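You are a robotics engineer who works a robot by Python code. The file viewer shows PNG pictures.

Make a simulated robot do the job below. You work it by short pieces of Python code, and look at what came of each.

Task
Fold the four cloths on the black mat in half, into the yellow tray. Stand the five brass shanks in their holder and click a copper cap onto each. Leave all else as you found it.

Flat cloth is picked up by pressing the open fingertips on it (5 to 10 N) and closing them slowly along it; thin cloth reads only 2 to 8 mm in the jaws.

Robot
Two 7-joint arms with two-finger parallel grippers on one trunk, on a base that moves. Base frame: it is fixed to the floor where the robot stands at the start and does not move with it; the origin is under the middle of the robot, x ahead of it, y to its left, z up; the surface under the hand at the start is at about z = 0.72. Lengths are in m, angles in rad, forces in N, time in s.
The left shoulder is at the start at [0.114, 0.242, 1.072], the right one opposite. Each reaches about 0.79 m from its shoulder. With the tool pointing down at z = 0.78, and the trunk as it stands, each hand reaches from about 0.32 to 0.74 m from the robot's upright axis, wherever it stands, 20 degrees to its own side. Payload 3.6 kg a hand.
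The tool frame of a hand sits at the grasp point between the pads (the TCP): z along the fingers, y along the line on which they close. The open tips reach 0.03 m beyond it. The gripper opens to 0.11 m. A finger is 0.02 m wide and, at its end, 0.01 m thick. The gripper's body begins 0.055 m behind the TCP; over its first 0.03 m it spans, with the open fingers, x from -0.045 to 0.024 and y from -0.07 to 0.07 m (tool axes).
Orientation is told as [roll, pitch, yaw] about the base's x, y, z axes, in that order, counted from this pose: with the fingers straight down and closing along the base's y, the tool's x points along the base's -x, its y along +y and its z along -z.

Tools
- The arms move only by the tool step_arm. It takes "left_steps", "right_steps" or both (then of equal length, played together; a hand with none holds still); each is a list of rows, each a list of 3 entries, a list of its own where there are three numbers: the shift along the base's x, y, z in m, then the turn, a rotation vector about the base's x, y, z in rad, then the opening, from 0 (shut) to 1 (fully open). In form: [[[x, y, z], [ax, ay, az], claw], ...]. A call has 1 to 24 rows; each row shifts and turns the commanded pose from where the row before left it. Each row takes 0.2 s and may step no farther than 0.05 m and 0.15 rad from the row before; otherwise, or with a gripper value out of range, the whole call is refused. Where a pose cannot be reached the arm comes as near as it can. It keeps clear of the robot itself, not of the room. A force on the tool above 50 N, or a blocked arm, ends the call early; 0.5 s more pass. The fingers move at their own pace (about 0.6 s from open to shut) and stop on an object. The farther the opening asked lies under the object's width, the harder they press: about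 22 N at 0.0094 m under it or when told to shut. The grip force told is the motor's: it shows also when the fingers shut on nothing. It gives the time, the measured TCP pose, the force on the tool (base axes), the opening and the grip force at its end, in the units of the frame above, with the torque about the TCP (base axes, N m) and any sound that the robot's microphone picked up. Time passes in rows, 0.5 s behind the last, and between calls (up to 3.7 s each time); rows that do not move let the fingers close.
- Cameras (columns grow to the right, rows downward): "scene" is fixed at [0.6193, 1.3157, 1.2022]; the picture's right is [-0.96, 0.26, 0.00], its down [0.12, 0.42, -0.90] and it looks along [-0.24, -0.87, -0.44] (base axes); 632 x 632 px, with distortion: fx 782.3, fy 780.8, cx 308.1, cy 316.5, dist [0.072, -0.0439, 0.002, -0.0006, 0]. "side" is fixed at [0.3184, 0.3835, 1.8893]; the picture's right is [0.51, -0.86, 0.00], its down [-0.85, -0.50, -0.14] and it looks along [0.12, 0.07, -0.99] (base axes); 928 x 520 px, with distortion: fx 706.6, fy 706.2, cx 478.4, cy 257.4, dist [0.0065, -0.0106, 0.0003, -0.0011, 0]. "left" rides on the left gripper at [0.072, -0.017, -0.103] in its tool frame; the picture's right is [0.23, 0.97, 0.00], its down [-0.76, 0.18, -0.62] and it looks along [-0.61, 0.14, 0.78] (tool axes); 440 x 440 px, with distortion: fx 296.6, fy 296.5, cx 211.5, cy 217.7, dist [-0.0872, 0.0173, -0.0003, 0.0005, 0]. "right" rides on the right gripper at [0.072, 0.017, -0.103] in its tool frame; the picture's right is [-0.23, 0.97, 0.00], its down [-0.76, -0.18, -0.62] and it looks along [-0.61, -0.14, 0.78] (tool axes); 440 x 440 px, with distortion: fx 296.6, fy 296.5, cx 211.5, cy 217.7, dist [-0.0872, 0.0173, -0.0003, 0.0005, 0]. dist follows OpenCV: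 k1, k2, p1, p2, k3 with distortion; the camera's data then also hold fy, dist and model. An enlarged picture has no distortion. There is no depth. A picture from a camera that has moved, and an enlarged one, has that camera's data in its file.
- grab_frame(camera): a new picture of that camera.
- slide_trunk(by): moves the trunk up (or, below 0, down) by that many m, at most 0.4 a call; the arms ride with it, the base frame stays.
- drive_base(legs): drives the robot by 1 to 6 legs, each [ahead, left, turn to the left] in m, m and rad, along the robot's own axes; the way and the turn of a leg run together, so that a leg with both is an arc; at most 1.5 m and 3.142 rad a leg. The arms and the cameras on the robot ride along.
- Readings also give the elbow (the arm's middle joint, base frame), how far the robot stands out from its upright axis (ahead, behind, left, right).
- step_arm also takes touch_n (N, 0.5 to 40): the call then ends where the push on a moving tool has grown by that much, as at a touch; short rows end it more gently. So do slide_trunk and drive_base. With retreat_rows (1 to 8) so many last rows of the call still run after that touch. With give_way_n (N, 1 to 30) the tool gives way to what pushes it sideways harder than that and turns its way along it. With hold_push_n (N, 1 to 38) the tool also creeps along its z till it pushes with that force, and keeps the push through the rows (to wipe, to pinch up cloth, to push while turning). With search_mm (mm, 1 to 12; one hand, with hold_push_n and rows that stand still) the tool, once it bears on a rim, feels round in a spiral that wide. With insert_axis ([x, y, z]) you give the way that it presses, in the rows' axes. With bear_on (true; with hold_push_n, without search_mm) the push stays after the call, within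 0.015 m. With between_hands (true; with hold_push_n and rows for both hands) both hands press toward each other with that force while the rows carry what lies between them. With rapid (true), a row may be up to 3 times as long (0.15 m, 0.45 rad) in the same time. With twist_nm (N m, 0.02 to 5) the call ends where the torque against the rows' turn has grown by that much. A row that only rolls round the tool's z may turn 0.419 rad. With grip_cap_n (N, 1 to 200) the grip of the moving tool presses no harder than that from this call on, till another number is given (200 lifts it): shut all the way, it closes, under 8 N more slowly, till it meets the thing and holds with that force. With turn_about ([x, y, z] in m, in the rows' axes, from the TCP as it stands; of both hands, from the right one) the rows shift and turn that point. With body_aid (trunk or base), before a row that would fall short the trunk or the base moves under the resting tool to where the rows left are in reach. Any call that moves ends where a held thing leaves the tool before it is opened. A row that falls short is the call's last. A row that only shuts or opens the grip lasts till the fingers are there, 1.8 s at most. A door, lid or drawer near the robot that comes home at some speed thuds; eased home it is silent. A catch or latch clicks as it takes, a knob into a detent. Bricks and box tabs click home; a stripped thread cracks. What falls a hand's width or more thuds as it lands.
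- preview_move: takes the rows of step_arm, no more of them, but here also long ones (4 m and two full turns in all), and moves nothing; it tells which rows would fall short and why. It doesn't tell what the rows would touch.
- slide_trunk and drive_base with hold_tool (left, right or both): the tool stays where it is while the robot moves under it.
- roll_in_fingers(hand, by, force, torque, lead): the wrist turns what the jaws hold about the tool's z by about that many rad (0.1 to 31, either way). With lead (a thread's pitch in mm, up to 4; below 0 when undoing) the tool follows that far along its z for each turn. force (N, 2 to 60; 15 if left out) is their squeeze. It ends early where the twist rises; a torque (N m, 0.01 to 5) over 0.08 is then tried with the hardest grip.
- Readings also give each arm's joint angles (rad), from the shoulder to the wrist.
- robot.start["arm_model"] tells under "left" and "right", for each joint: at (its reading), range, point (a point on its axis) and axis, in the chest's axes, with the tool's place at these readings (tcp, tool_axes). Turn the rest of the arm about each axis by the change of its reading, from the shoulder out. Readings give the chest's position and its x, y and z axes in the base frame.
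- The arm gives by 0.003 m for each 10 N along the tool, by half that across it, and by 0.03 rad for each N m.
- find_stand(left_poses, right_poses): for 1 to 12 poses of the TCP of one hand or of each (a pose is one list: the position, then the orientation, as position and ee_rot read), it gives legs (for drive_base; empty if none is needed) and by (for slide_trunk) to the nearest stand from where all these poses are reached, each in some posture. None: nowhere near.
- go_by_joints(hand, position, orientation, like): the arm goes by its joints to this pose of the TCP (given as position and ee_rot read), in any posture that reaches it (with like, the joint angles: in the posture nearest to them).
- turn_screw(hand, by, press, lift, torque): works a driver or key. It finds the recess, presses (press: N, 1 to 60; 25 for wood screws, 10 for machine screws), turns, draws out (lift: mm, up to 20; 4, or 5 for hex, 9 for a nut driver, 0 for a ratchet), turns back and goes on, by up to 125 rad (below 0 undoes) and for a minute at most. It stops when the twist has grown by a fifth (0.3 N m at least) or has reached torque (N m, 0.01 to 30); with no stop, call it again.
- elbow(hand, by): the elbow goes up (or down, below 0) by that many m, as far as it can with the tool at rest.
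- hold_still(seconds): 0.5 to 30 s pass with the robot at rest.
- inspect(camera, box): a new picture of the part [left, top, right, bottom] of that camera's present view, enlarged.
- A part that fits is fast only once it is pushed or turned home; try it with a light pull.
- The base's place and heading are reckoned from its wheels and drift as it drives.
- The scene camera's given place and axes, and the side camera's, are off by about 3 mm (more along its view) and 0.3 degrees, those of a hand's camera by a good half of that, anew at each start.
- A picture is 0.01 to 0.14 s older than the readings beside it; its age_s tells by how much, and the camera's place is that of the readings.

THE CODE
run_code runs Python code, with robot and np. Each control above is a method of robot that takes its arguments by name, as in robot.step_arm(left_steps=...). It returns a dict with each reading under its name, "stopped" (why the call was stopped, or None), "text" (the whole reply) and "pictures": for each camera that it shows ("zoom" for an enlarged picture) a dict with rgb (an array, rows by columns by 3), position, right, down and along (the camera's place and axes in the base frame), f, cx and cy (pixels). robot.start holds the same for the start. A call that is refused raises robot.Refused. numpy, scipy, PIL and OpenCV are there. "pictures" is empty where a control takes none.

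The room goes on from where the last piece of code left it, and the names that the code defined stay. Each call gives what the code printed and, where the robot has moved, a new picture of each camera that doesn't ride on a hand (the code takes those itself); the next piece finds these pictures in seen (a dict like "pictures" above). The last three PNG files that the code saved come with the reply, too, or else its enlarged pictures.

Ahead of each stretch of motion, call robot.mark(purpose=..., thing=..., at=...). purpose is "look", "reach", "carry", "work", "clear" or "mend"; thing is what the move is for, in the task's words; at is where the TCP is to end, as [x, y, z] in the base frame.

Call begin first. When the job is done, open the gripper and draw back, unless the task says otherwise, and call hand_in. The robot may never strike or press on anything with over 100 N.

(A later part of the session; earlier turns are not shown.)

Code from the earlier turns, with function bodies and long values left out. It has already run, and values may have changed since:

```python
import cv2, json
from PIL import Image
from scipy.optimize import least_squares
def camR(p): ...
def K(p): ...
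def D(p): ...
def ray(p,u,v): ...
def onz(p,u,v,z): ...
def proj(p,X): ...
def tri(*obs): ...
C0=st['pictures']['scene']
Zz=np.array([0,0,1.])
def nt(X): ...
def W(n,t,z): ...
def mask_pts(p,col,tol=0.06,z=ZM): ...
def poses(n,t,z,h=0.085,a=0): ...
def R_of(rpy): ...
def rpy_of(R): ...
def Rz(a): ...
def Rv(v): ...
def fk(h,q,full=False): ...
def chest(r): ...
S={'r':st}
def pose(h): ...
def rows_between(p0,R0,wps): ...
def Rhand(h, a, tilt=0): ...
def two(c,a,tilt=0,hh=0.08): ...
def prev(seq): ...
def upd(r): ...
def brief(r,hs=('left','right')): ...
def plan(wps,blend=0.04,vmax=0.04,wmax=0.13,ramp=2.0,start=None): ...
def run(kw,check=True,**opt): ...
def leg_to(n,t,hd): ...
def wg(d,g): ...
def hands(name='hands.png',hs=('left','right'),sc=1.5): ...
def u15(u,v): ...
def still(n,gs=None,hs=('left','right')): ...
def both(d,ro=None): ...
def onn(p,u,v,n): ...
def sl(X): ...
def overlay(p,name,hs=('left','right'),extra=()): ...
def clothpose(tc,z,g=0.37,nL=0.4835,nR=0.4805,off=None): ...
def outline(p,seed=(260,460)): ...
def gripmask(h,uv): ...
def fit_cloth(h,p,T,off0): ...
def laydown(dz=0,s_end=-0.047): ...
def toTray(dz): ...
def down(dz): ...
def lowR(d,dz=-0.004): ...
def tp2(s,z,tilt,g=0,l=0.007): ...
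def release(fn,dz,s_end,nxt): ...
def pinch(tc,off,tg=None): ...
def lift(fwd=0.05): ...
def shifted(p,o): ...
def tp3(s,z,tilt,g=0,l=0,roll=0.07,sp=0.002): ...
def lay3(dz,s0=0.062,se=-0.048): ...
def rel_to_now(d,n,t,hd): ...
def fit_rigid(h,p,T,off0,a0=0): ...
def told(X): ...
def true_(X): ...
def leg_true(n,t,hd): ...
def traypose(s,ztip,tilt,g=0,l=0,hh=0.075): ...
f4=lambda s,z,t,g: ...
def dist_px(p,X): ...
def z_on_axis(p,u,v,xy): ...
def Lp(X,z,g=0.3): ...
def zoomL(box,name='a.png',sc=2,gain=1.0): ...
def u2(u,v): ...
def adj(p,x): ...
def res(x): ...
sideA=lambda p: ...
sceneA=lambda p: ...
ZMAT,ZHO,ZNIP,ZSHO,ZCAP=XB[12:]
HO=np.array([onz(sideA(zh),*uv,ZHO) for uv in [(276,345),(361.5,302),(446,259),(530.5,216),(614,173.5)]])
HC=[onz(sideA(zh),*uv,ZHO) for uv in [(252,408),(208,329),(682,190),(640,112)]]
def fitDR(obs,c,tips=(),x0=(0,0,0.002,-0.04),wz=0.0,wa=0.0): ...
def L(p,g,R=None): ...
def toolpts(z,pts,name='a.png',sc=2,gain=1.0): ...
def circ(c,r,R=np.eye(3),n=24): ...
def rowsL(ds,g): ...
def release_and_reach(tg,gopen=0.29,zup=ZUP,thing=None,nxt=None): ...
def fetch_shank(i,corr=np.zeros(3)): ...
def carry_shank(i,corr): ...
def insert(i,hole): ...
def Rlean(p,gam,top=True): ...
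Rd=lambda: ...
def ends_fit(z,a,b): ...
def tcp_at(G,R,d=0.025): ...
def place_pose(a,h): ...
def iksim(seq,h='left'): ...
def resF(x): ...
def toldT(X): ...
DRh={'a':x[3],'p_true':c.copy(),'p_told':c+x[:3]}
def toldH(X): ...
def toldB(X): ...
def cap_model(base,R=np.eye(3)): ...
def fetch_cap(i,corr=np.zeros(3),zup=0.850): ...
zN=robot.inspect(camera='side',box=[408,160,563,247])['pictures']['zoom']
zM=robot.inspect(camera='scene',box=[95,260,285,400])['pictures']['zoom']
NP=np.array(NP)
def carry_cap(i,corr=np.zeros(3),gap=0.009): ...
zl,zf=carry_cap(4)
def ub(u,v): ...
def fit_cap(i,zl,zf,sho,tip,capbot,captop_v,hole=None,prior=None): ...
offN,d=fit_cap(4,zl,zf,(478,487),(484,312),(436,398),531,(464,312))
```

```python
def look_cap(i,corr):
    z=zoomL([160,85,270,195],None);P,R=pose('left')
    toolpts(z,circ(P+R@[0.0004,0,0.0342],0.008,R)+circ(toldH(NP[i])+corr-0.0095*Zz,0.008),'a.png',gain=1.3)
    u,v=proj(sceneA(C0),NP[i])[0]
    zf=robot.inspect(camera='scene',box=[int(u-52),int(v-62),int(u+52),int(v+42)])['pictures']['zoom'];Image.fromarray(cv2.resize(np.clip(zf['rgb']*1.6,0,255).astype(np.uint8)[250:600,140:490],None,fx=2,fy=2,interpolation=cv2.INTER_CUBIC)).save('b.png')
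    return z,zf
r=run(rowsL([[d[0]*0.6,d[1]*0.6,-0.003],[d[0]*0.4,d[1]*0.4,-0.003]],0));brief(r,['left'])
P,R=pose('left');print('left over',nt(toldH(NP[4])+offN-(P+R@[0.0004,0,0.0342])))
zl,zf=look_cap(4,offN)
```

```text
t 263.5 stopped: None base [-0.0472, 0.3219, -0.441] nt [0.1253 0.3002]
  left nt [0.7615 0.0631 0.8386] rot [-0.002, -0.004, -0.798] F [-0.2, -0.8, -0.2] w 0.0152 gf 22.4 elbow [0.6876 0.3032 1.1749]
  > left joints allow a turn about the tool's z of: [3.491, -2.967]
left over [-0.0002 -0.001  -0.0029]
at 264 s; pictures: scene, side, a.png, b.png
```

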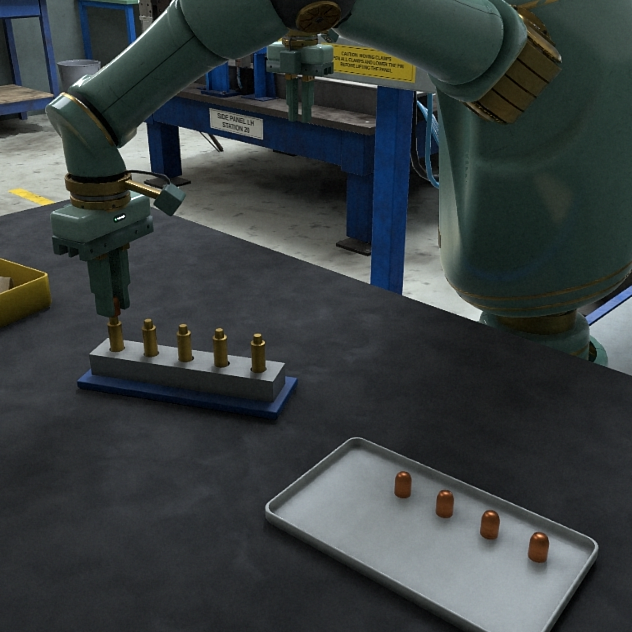

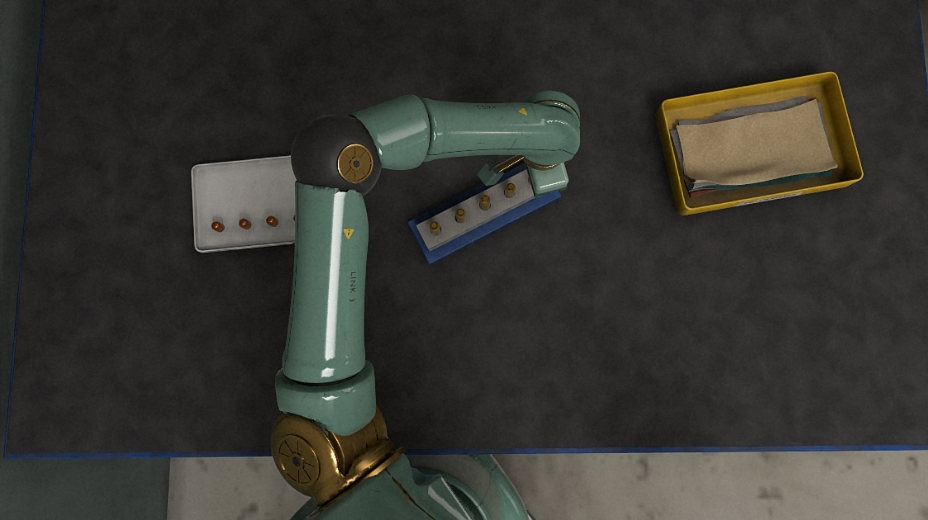

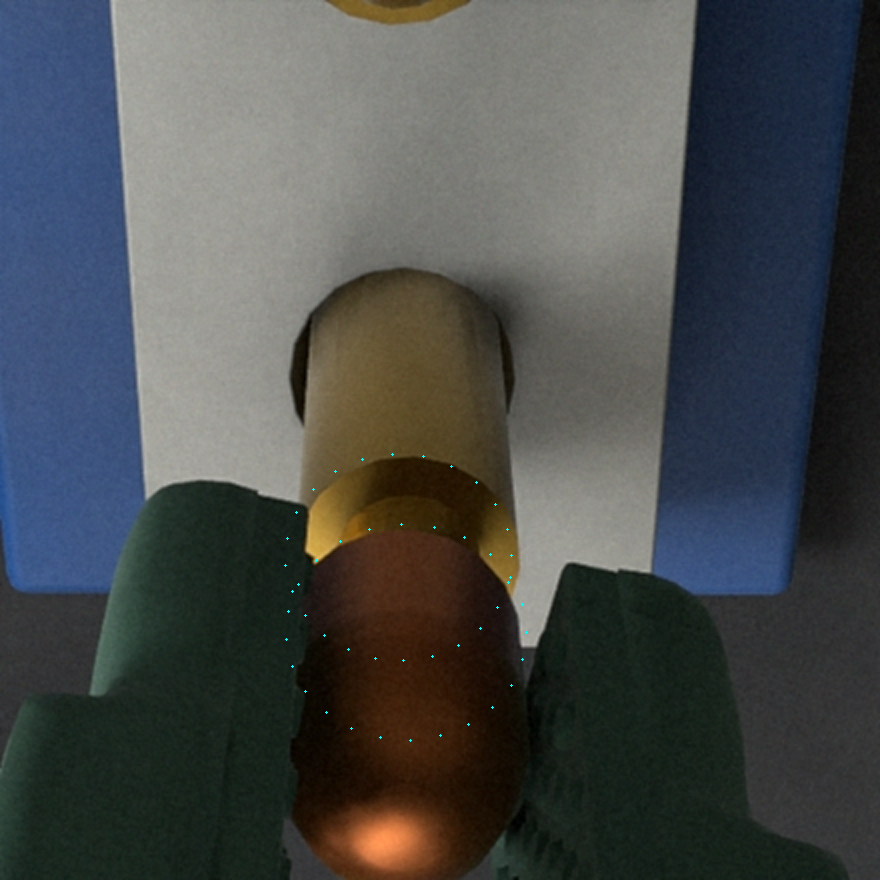

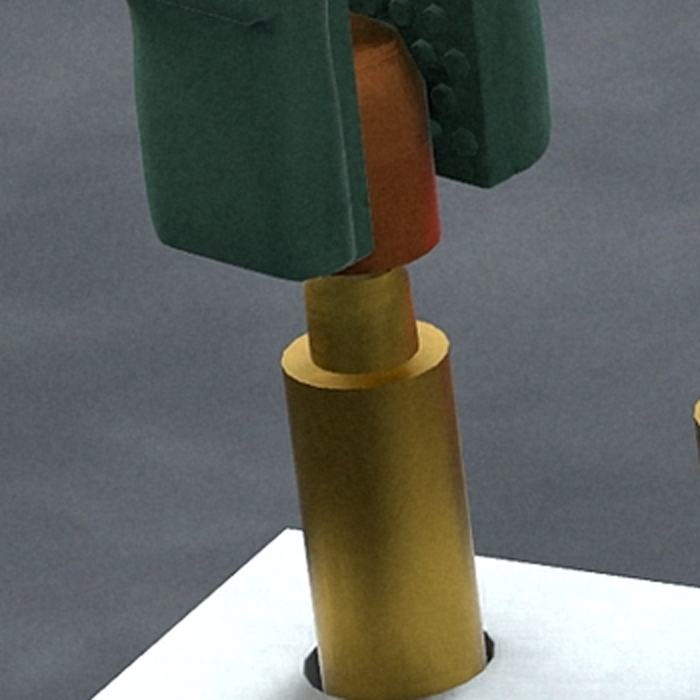

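```python
robot.mark(purpose='work',thing='copper cap',at=list(P-0.0124*Zz))
P0=pose('left')[0];dd=W(0,-0.0006,0)
r=run(rowsL([[dd[0],dd[1],-0.002]]+[[0,0,-0.002]]*7,0),touch_n=5);brief(r,['left']);print('down',P0[2]-pose('left')[0][2])
zl,zf=look_cap(4,offN)
```

```text
t 265.5 stopped: stopped in row 7 (left hand): the force on the tool changed by as much as was asked; the commanded pose now lies on the row's line, as far along as the tool got base [-0.0472, 0.3219, -0.441] nt [0.1253 0.3002]
  left nt [0.7611 0.0617 0.8284] rot [-0.002, -0.004, -0.798] F [0.2, -0.7, -0.2] w 0.0152 gf 22.1 elbow [0.6884 0.2993 1.1699]
  > left joints allow a turn about the tool's z of: [3.491, -2.967]
  > stopped in row 7 (left hand): the force on the tool changed by as much as was asked; the commanded pose now lies on the row's line, as far along as the tool got
down 0.010199999999999987
at 266 s; pictures: scene, side, a.png, b.png
```

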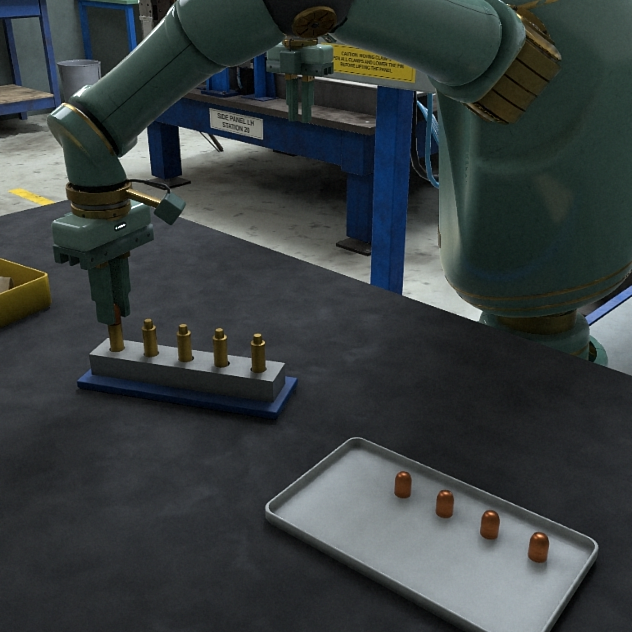

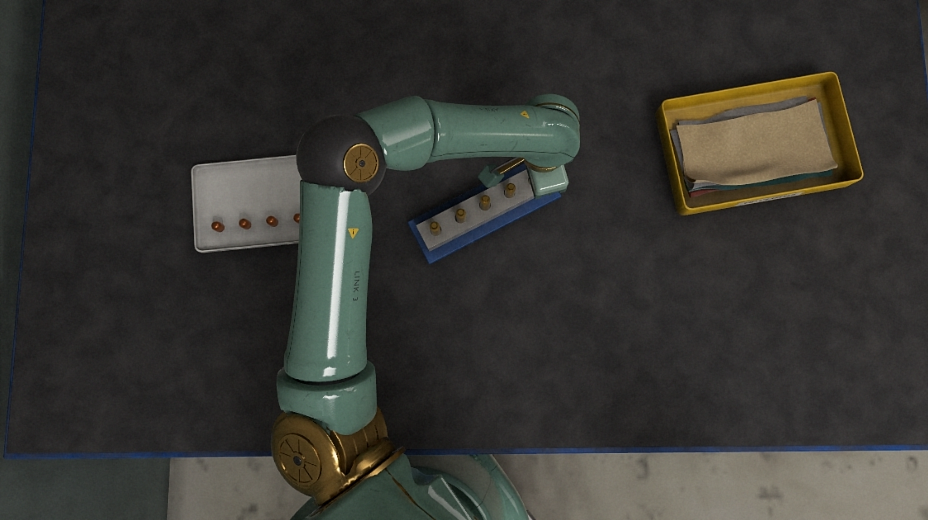

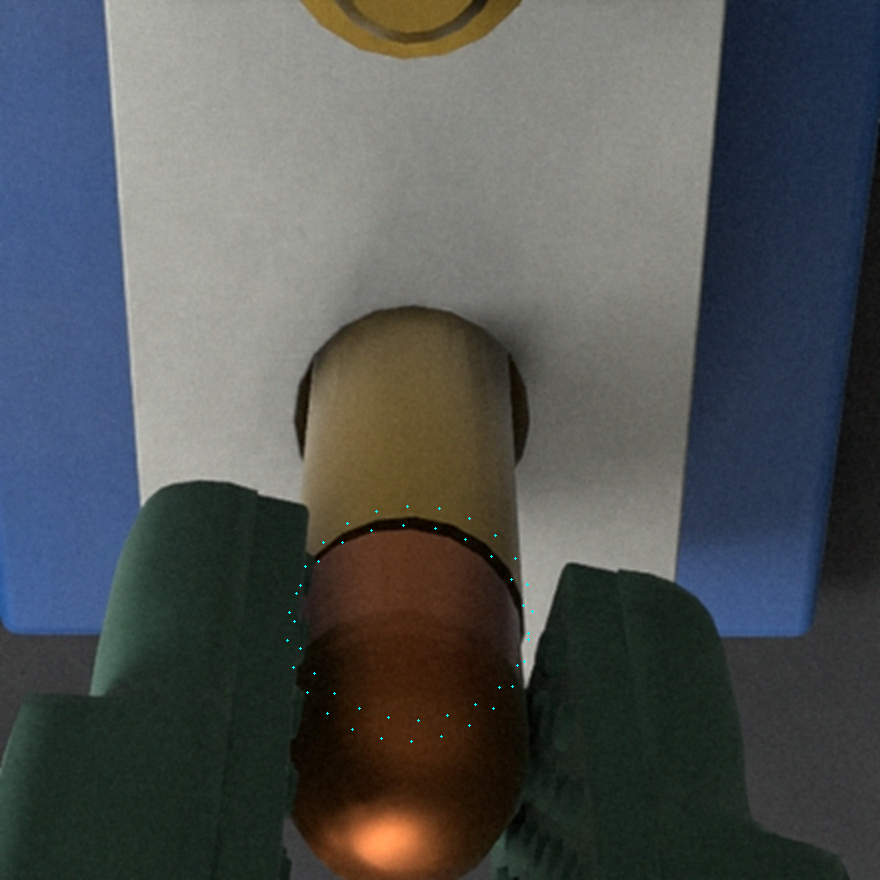

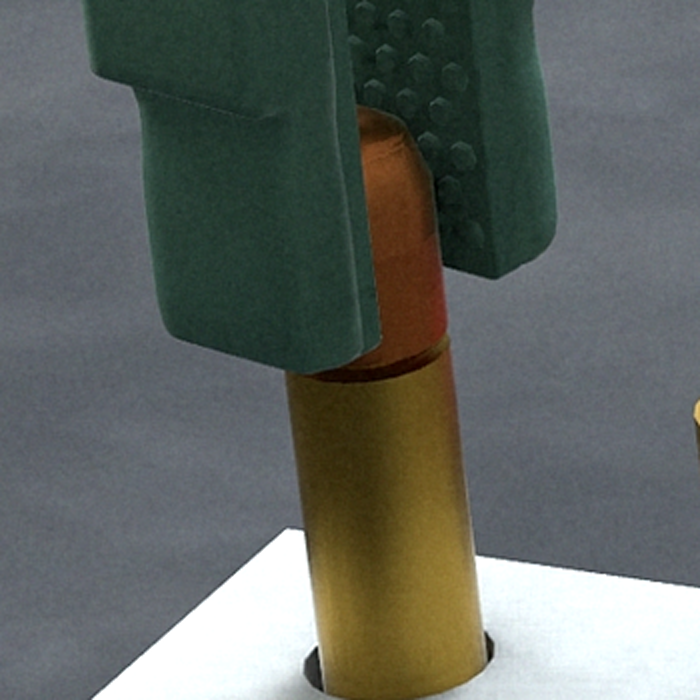

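```python
P1=pose('left')[0]
r=run(still(7,hs=('left',)),check=False,hold_push_n=20);brief(r,['left']);print('down',P1[2]-pose('left')[0][2]);print(r['text'][-400:])
zl,zf=look_cap(4,offN)
```

```text
t 267.2 stopped: None base [-0.0472, 0.3219, -0.441] nt [0.1253 0.3002]
  left nt [0.7609 0.0607 0.8243] rot [0.005, -0.012, -0.796] F [0.4, 0.6, 18.0] w 0.0152 gf 21.9 elbow [0.6891 0.2966 1.1681]
  > left joints allow a turn about the tool's z of: [3.491, -2.967]
  > heard: snap
down 0.0040999999999999925
7, 2.471, -2.26, 0.841]
right_elbow: [0.0141, -0.256, 1.0518]
left joints allow a turn about the tool's z of: [3.491, -2.967]
trunk travel left (down, up): [-0.188, 0.575]
robot x, y, heading: [-0.0472, 0.3219, -0.441]
stands out: [0.6, 0.32, 0.54, 0.56]
chest position: [0.0434, 0.2781, 1.0753]
chest axes: [[0.8709, -0.4142, -0.2645], [0.4297, 0.903, 0.0009], [0.2384, -0.1144, 0.9644]]
heard: snap
at 267 s; pictures: scene, side, a.png, b.png
```

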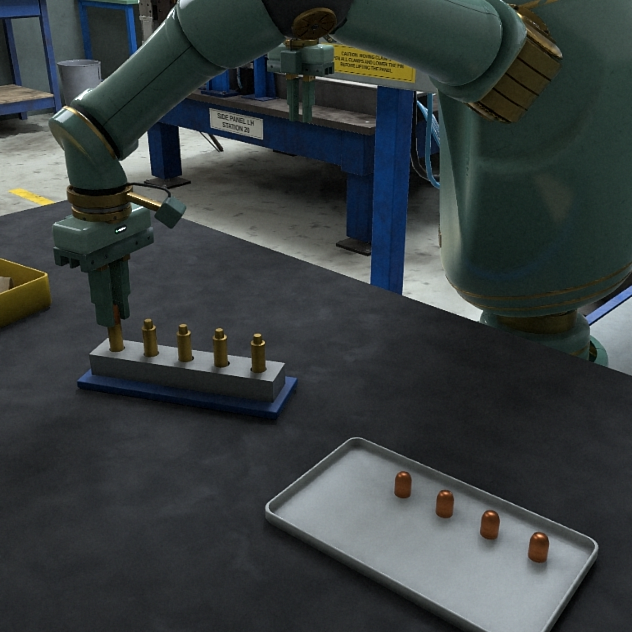

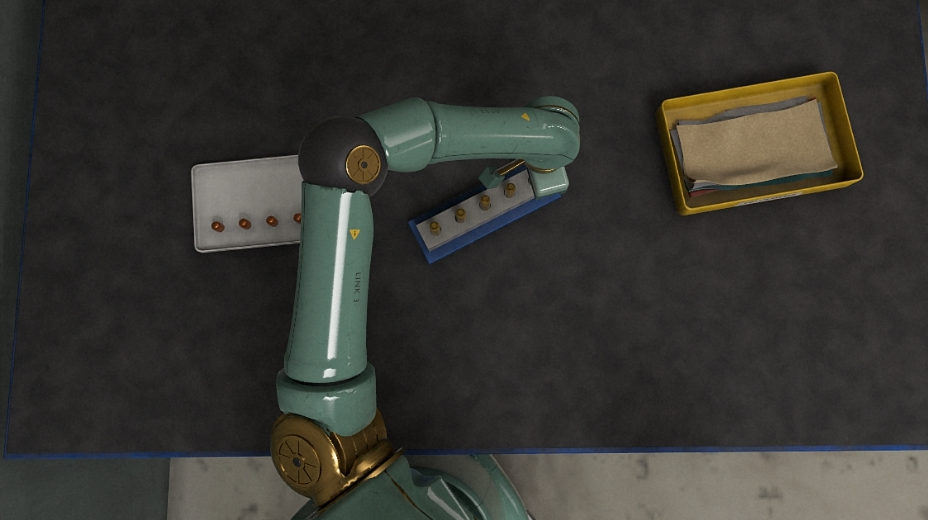

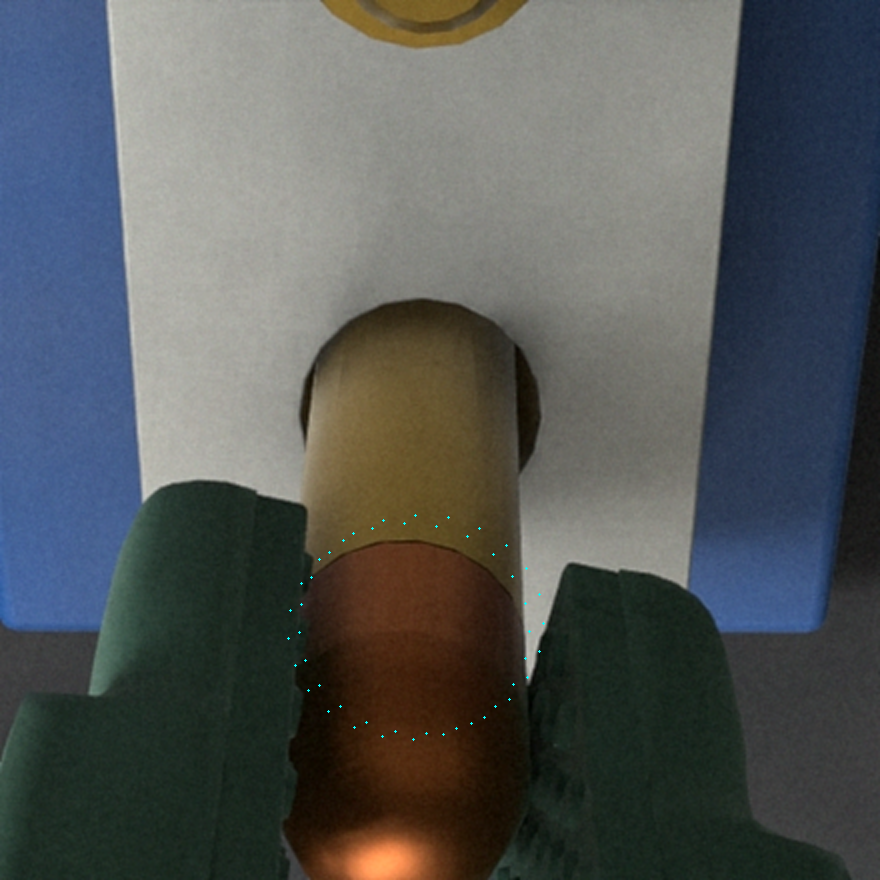

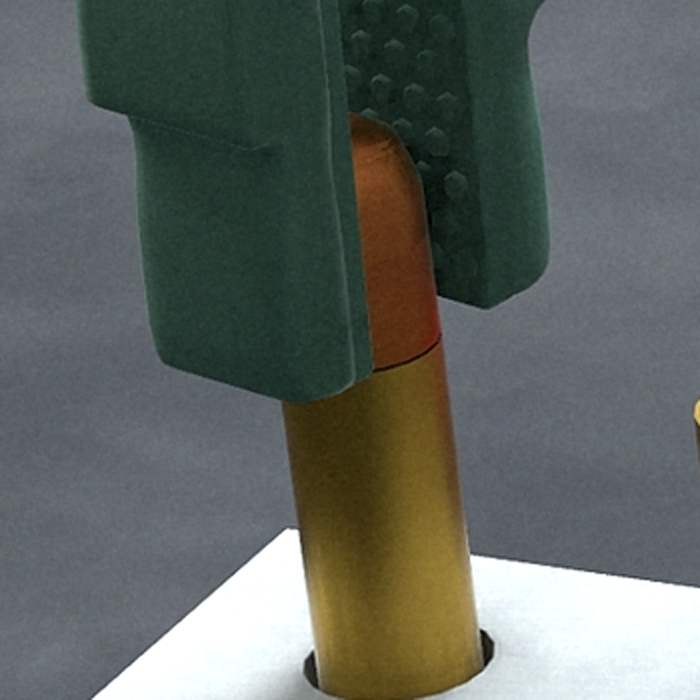

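```python
def pull_test(i):
    Pa=pose('left')[0]
    r=run(rowsL([[0,0,0.005],[0,0,0.005]],0),check=False);brief(r,['left']);up=pose('left')[0][2]-Pa[2];print('rose',up)
    u,v=proj(sceneA(C0),NP[i])[0]
    zf=robot.inspect(camera='scene',box=[int(u-52),int(v-62),int(u+52),int(v+42)])['pictures']['zoom'];Image.fromarray(cv2.resize(np.clip(zf['rgb']*1.6,0,255).astype(np.uint8)[250:600,140:490],None,fx=2,fy=2,interpolation=cv2.INTER_CUBIC)).save('c.png')
    return up
up=pull_test(4)
```

```text
t 267.9 stopped: None base [-0.0472, 0.3218, -0.443] nt [0.1253 0.3001]
  left nt [0.7615 0.0618 0.8251] rot [-0.002, -0.005, -0.796] F [0.3, -1.0, -1.6] w 0.0148 gf 22.5 elbow [0.6892 0.2986 1.168 ]
  > left joints allow a turn about the tool's z of: [3.491, -2.967]
rose 0.0007999999999999119
at 268 s; pictures: scene, side, c.png
```

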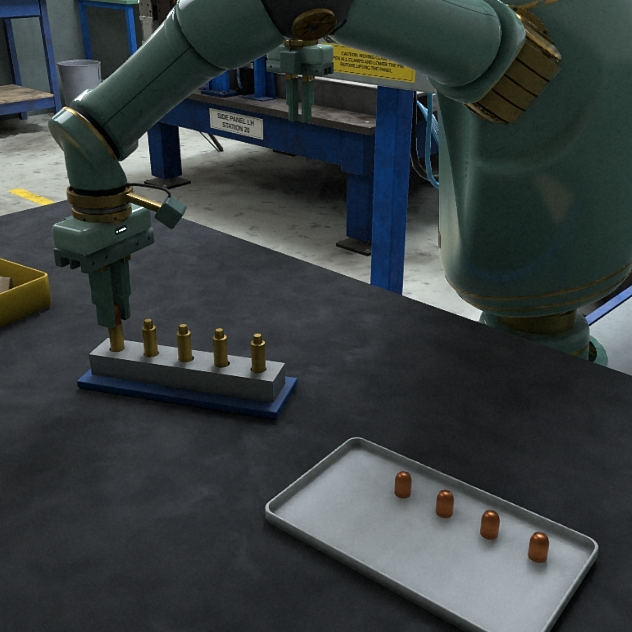

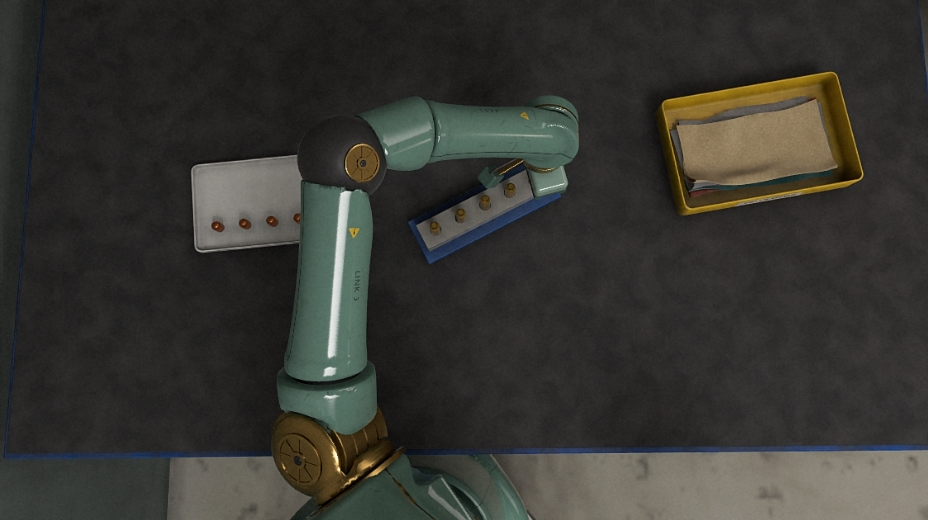

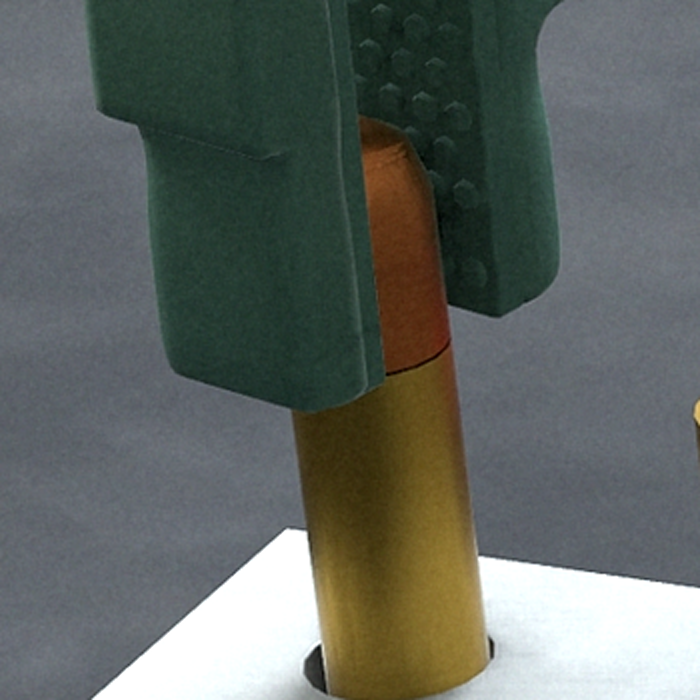

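```python
zl,zf=fetch_cap(3,W(-0.0004,0,0),zup=0.862)
im1=Image.open('a.png').resize((440,440));im1.save('c.png')
corr=offN*0.8
zl,zf=carry_cap(3,corr,gap=0.008)
```

```text
t 271.9 stopped: None base [-0.0472, 0.3219, -0.441] nt [0.1253 0.3002]
  left nt [0.7175 0.446  0.7542] rot [0.0, 0.002, -0.798] F [0.4, -0.9, 0.0] w 0.0318 gf 0.1 elbow [0.5835 0.5594 1.175 ]
  > left joints allow a turn about the tool's z of: [2.793, -4.189]
t 272.4 stopped: None base [-0.0472, 0.3219, -0.441] nt [0.1253 0.3002]
  left nt [0.7177 0.4457 0.7547] rot [0.0, 0.002, -0.798] F [0.1, -1.0, 0.0] w 0.0152 gf 21.9 elbow [0.5835 0.5594 1.175 ]
  > left joints allow a turn about the tool's z of: [2.793, -4.189]
t 276.1 stopped: None base [-0.0472, 0.3219, -0.443] nt [0.1253 0.3002]
  left nt [0.7418 0.1012 0.8433] rot [0.002, -0.002, -0.791] F [0.0, -0.6, -0.3] w 0.0148 gf 22.3 elbow [0.6837 0.3767 0.9601]
  > left joints allow a turn about the tool's z of: [4.189, -2.094]
at 276 s; pictures: scene, side, c.png, a.png, b.png
```

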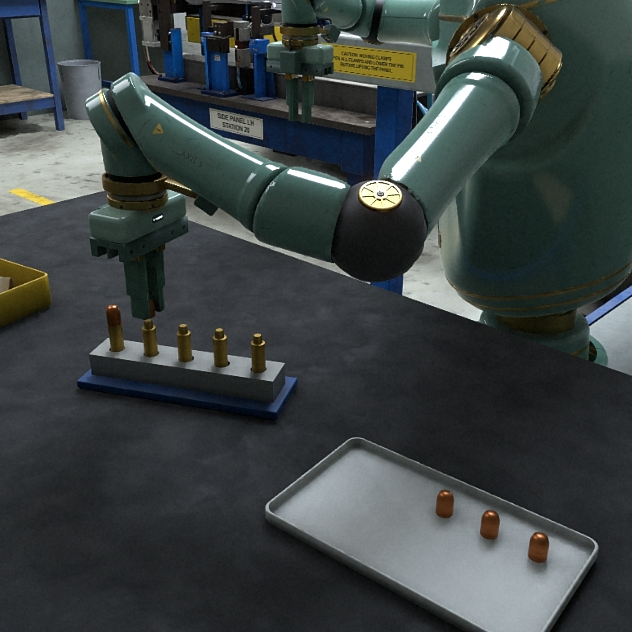

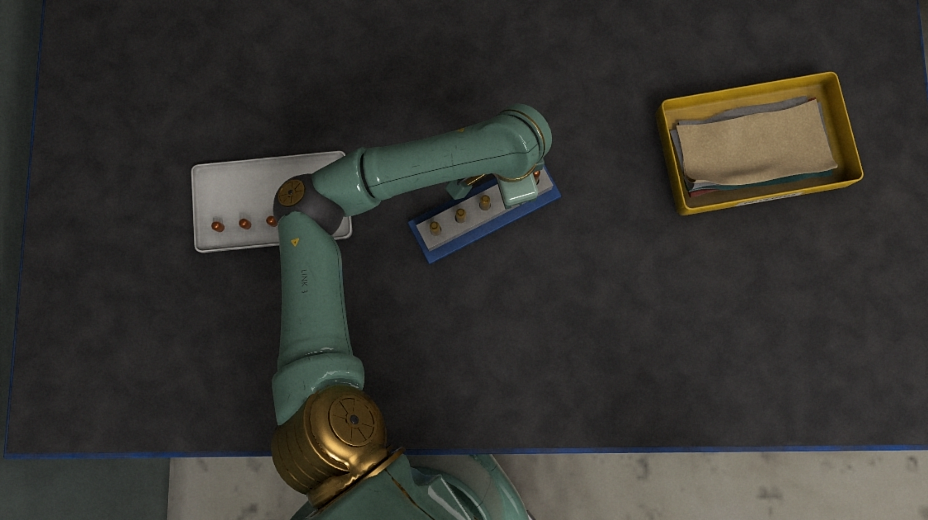

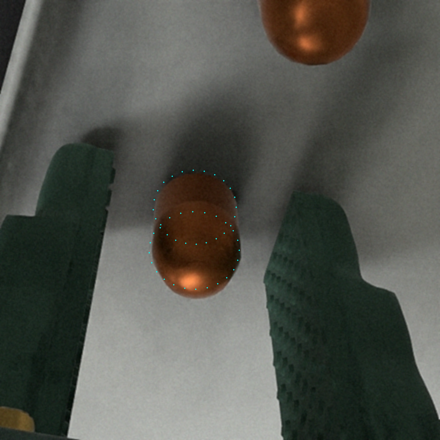

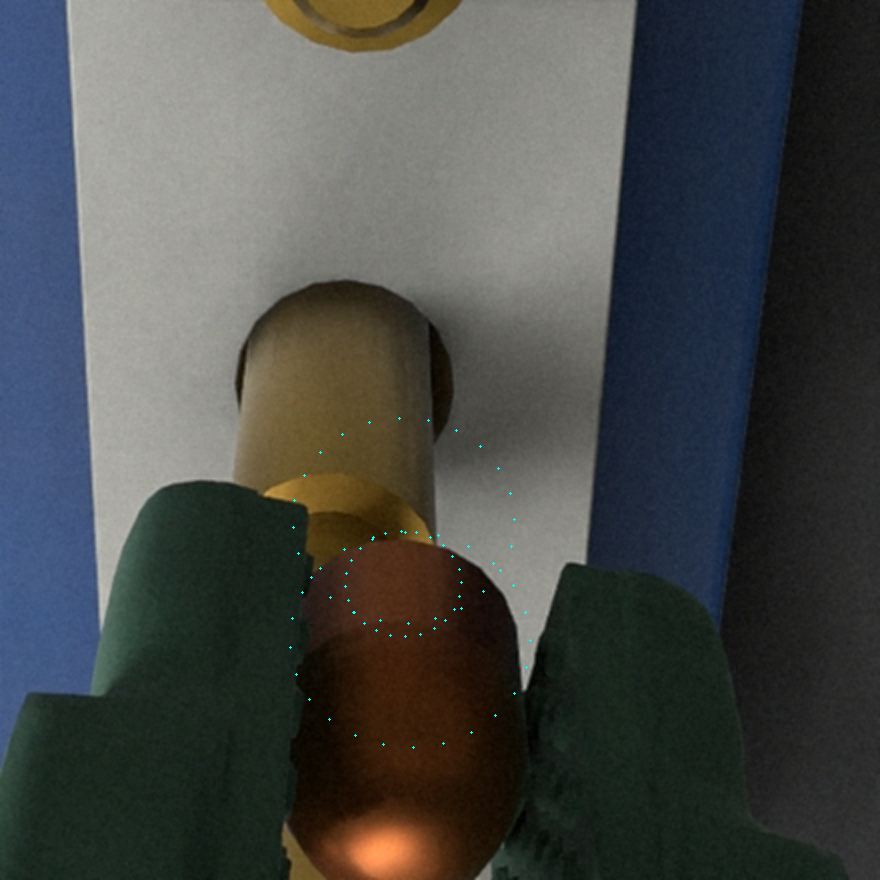

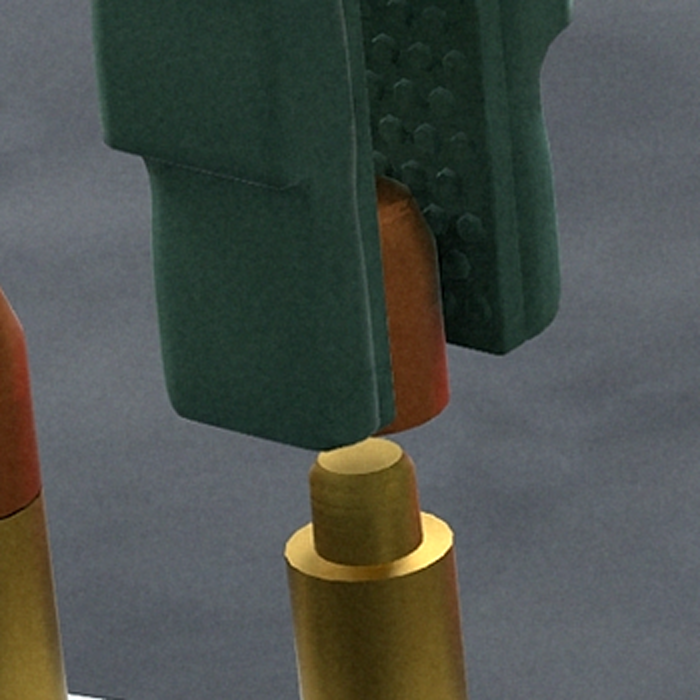

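```python
offN,d=fit_cap(3,zl,zf,(333,576),(503,355),(449,437),541,(344,386))
def centre(i,d,gap=0.0025):
    dz_=min(d[2]+gap,0)
    r=run(rowsL([[d[0]*0.6,d[1]*0.6,dz_*0.4],[d[0]*0.4,d[1]*0.4,dz_*0.6]],0));brief(r,['left'])
centre(3,d)
zl,zf=look_cap(3,offN)
```

```text
off nt [ 0.0007 -0.0035 -0.0002] cap in tool [-0.0002  0.0337] res [ 0.4  0.  -1.1 -0.1 -0.6 -0.2  0.3  0.1  0.2]
cap to nipple nt [-0.0033 -0.0059 -0.0089]
t 276.8 stopped: None base [-0.0472, 0.3219, -0.441] nt [0.1253 0.3002]
  left nt [0.7373 0.0955 0.8366] rot [0.002, -0.002, -0.791] F [0.2, -0.2, -0.1] w 0.0148 gf 22.0 elbow [0.6829 0.3715 0.9549]
  > left joints allow a turn about the tool's z of: [4.189, -2.094]
at 277 s; pictures: scene, side, a.png, b.png
```

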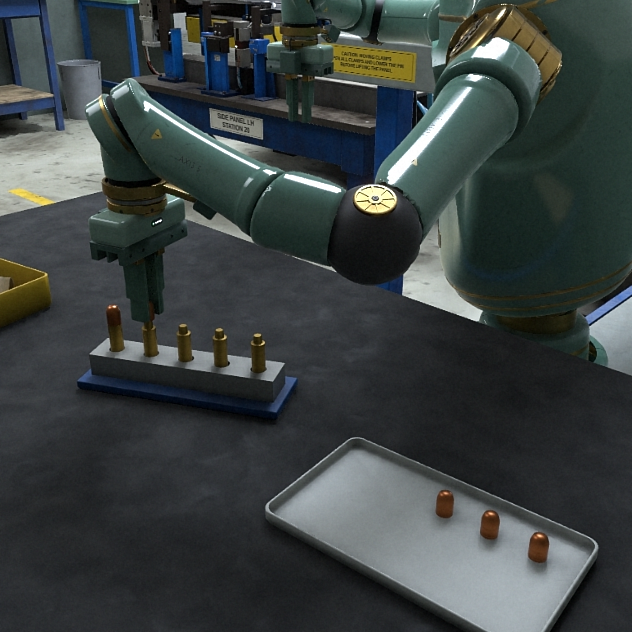

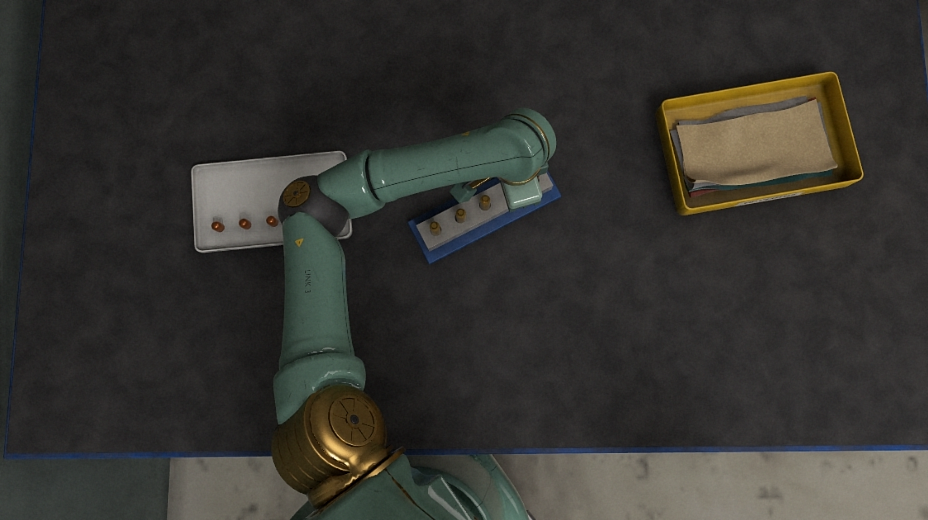

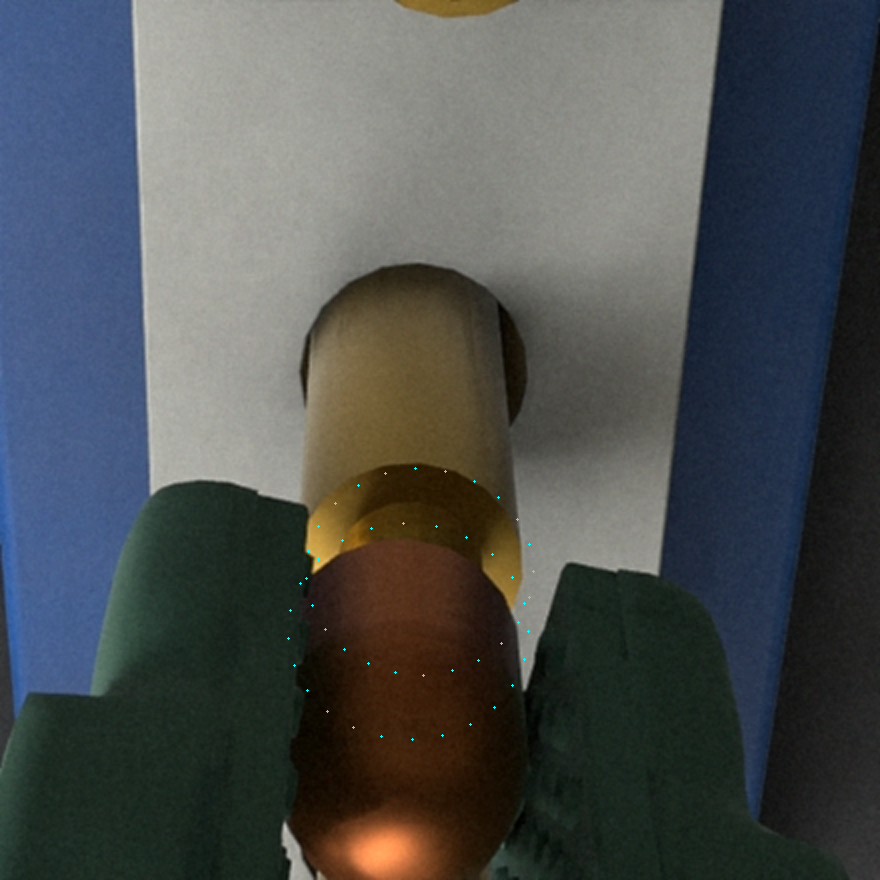

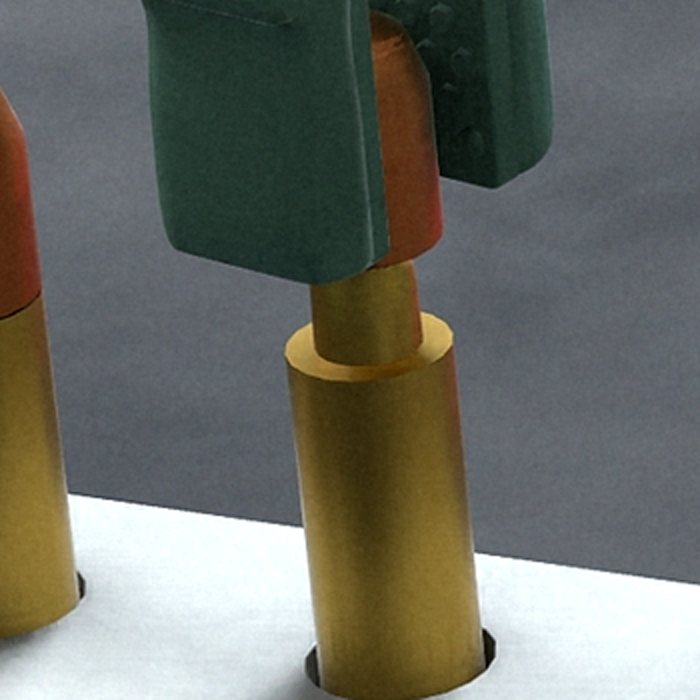

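```python
p0=pose('left')
print(p0)
robot.mark(purpose='work',thing='copper cap',at=[float(x) for x in (np.array(p0[0])+np.array([0,0,-0.012]))])
r=run(rowsL([[0,0,-0.002]]*8,0),touch_n=5)
brief(r,['left'])
```

```text
(array([0.5828, 0.4616, 0.8366]), array([[-0.7031,  0.7111,  0.0028],
       [ 0.7111,  0.7031, -0.    ],
       [-0.002 ,  0.002 , -1.    ]]))
t 278.9 stopped: stopped in row 8 (left hand): the force on the tool changed by as much as was asked; the commanded pose now lies on the row's line, as far along as the tool got base [-0.0472, 0.3219, -0.441] nt [0.1253 0.3002]
  left nt [0.738  0.0955 0.8275] rot [0.002, -0.002, -0.789] F [0.2, -0.4, 1.8] w 0.0148 gf 21.7 elbow [0.6806 0.3715 0.9509]
  > left joints allow a turn about the tool's z of: [4.189, -2.094]
  > stopped in row 8 (left hand): the force on the tool changed by as much as was asked; the commanded pose now lies on the row's line, as far along as the tool got
at 279 s; pictures: scene, side
```

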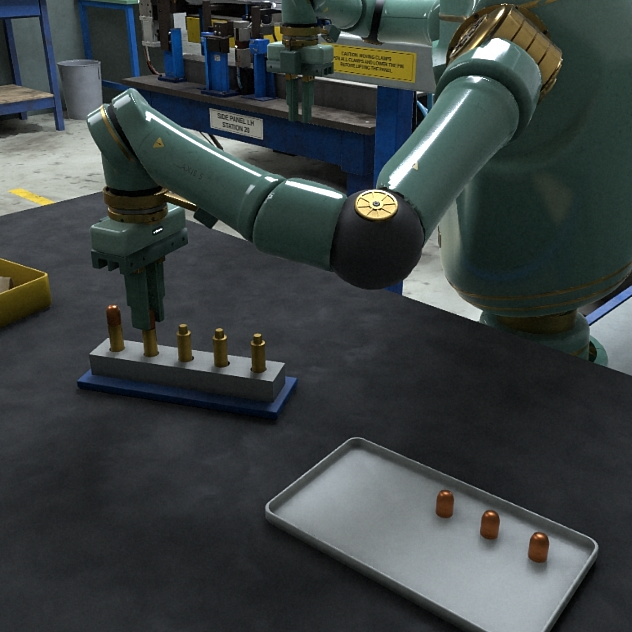

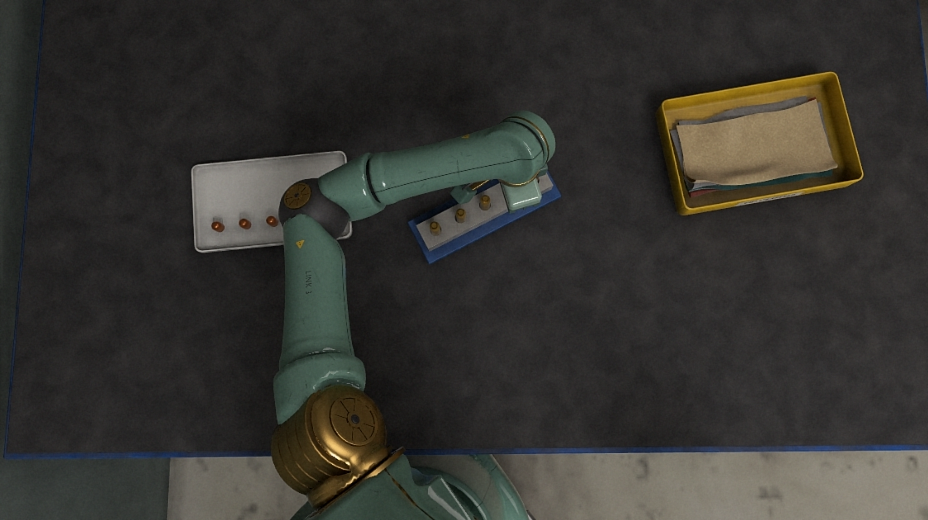

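```python
r=run(still(7,hs=('left',)),check=False,hold_push_n=20);brief(r,['left'])
print(r['text'][-600:])
if 'snap' in r['text'] or 'click' in r['text']:
    pull_test(3)
```

```text
t 280.5 stopped: None base [-0.0472, 0.3219, -0.441] nt [0.1253 0.3002]
  left nt [0.7378 0.0957 0.8241] rot [0.004, -0.01, -0.787] F [1.0, 0.2, 17.2] w 0.0152 gf 21.8 elbow [0.6794 0.3734 0.9481]
  > left joints allow a turn about the tool's z of: [4.189, -2.094]
  > heard: snap
_wrist_force: [-0.3, 0.3, -0.3]
right_mean force: [-0.32, 0.26, -0.32]
right_wrist_torque: [-0.05, -0.04, 0.0]
right_width: 0.0163
right_grasp_force: 0.1
right_joint angles: [1.682, 1.031, -1.206, 2.267, 2.47, -2.26, 0.841]
right_elbow: [0.0141, -0.256, 1.0518]
left joints allow a turn about the tool's z of: [4.189, -2.094]
trunk travel left (down, up): [-0.189, 0.574]
robot x, y, heading: [-0.0472, 0.3219, -0.441]
stands out: [0.55, 0.32, 0.58, 0.56]
chest position: [0.0432, 0.2781, 1.0755]
chest axes: [[0.871, -0.4142, -0.2642], [0.4297, 0.903, 0.0009], [0.2382, -0.1143, 0.9645]]
heard: snap
t 281.1 stopped: None base [-0.0472, 0.3219, -0.443] nt [0.1253 0.3002]
  left nt [0.7377 0.0952 0.825 ] rot [0.002, -0.002, -0.789] F [0.0, -0.3, -1.3] w 0.0148 gf 21.8 elbow [0.6802 0.3731 0.9501]
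  > left joints allow a turn about the tool's z of: [4.189, -2.094]
rose 0.0008999999999999009
at 281 s; pictures: scene, side, c.png
```

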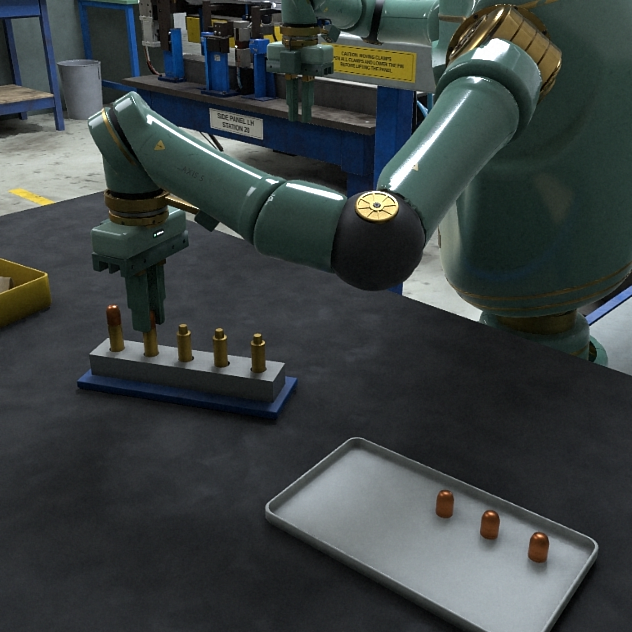

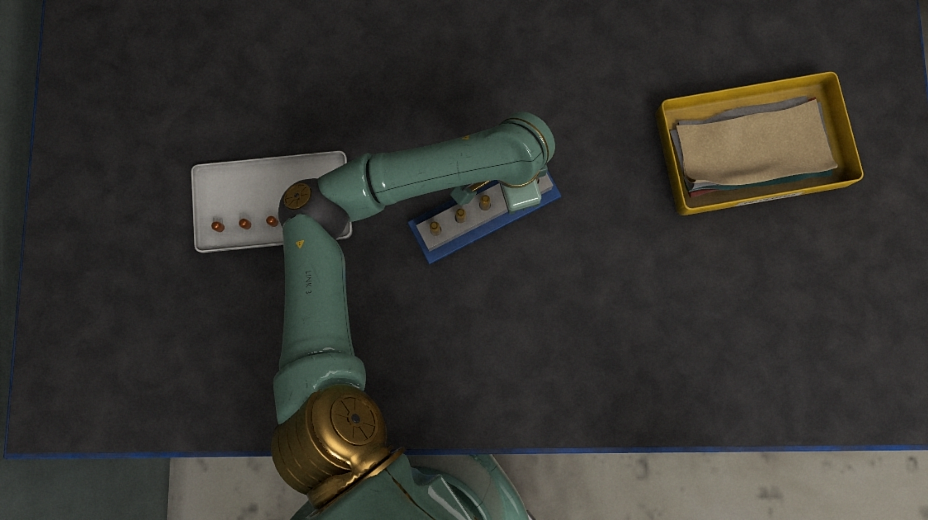

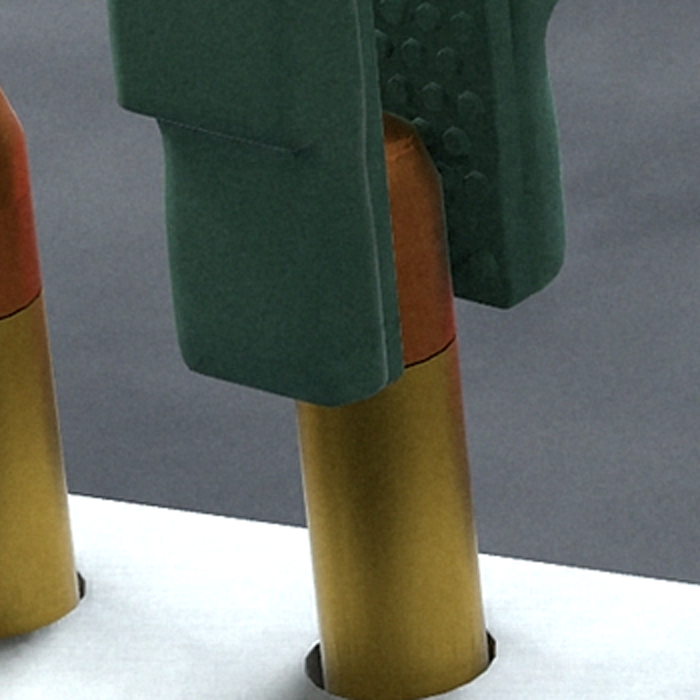

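```python
zl,zf=fetch_cap(2,W(-0.0004,0,0),zup=0.862)
```

```text
t 285.1 stopped: None base [-0.0472, 0.3219, -0.441] nt [0.1253 0.3002]
  left nt [0.7155 0.4899 0.7549] rot [-0.004, 0.002, -0.794] F [0.3, -0.6, 0.3] w 0.0318 gf 0.0 elbow [0.5487 0.5908 1.1589]
  > left joints allow a turn about the tool's z of: [2.618, -4.363]
at 285 s; pictures: scene, side, a.png, b.png
```

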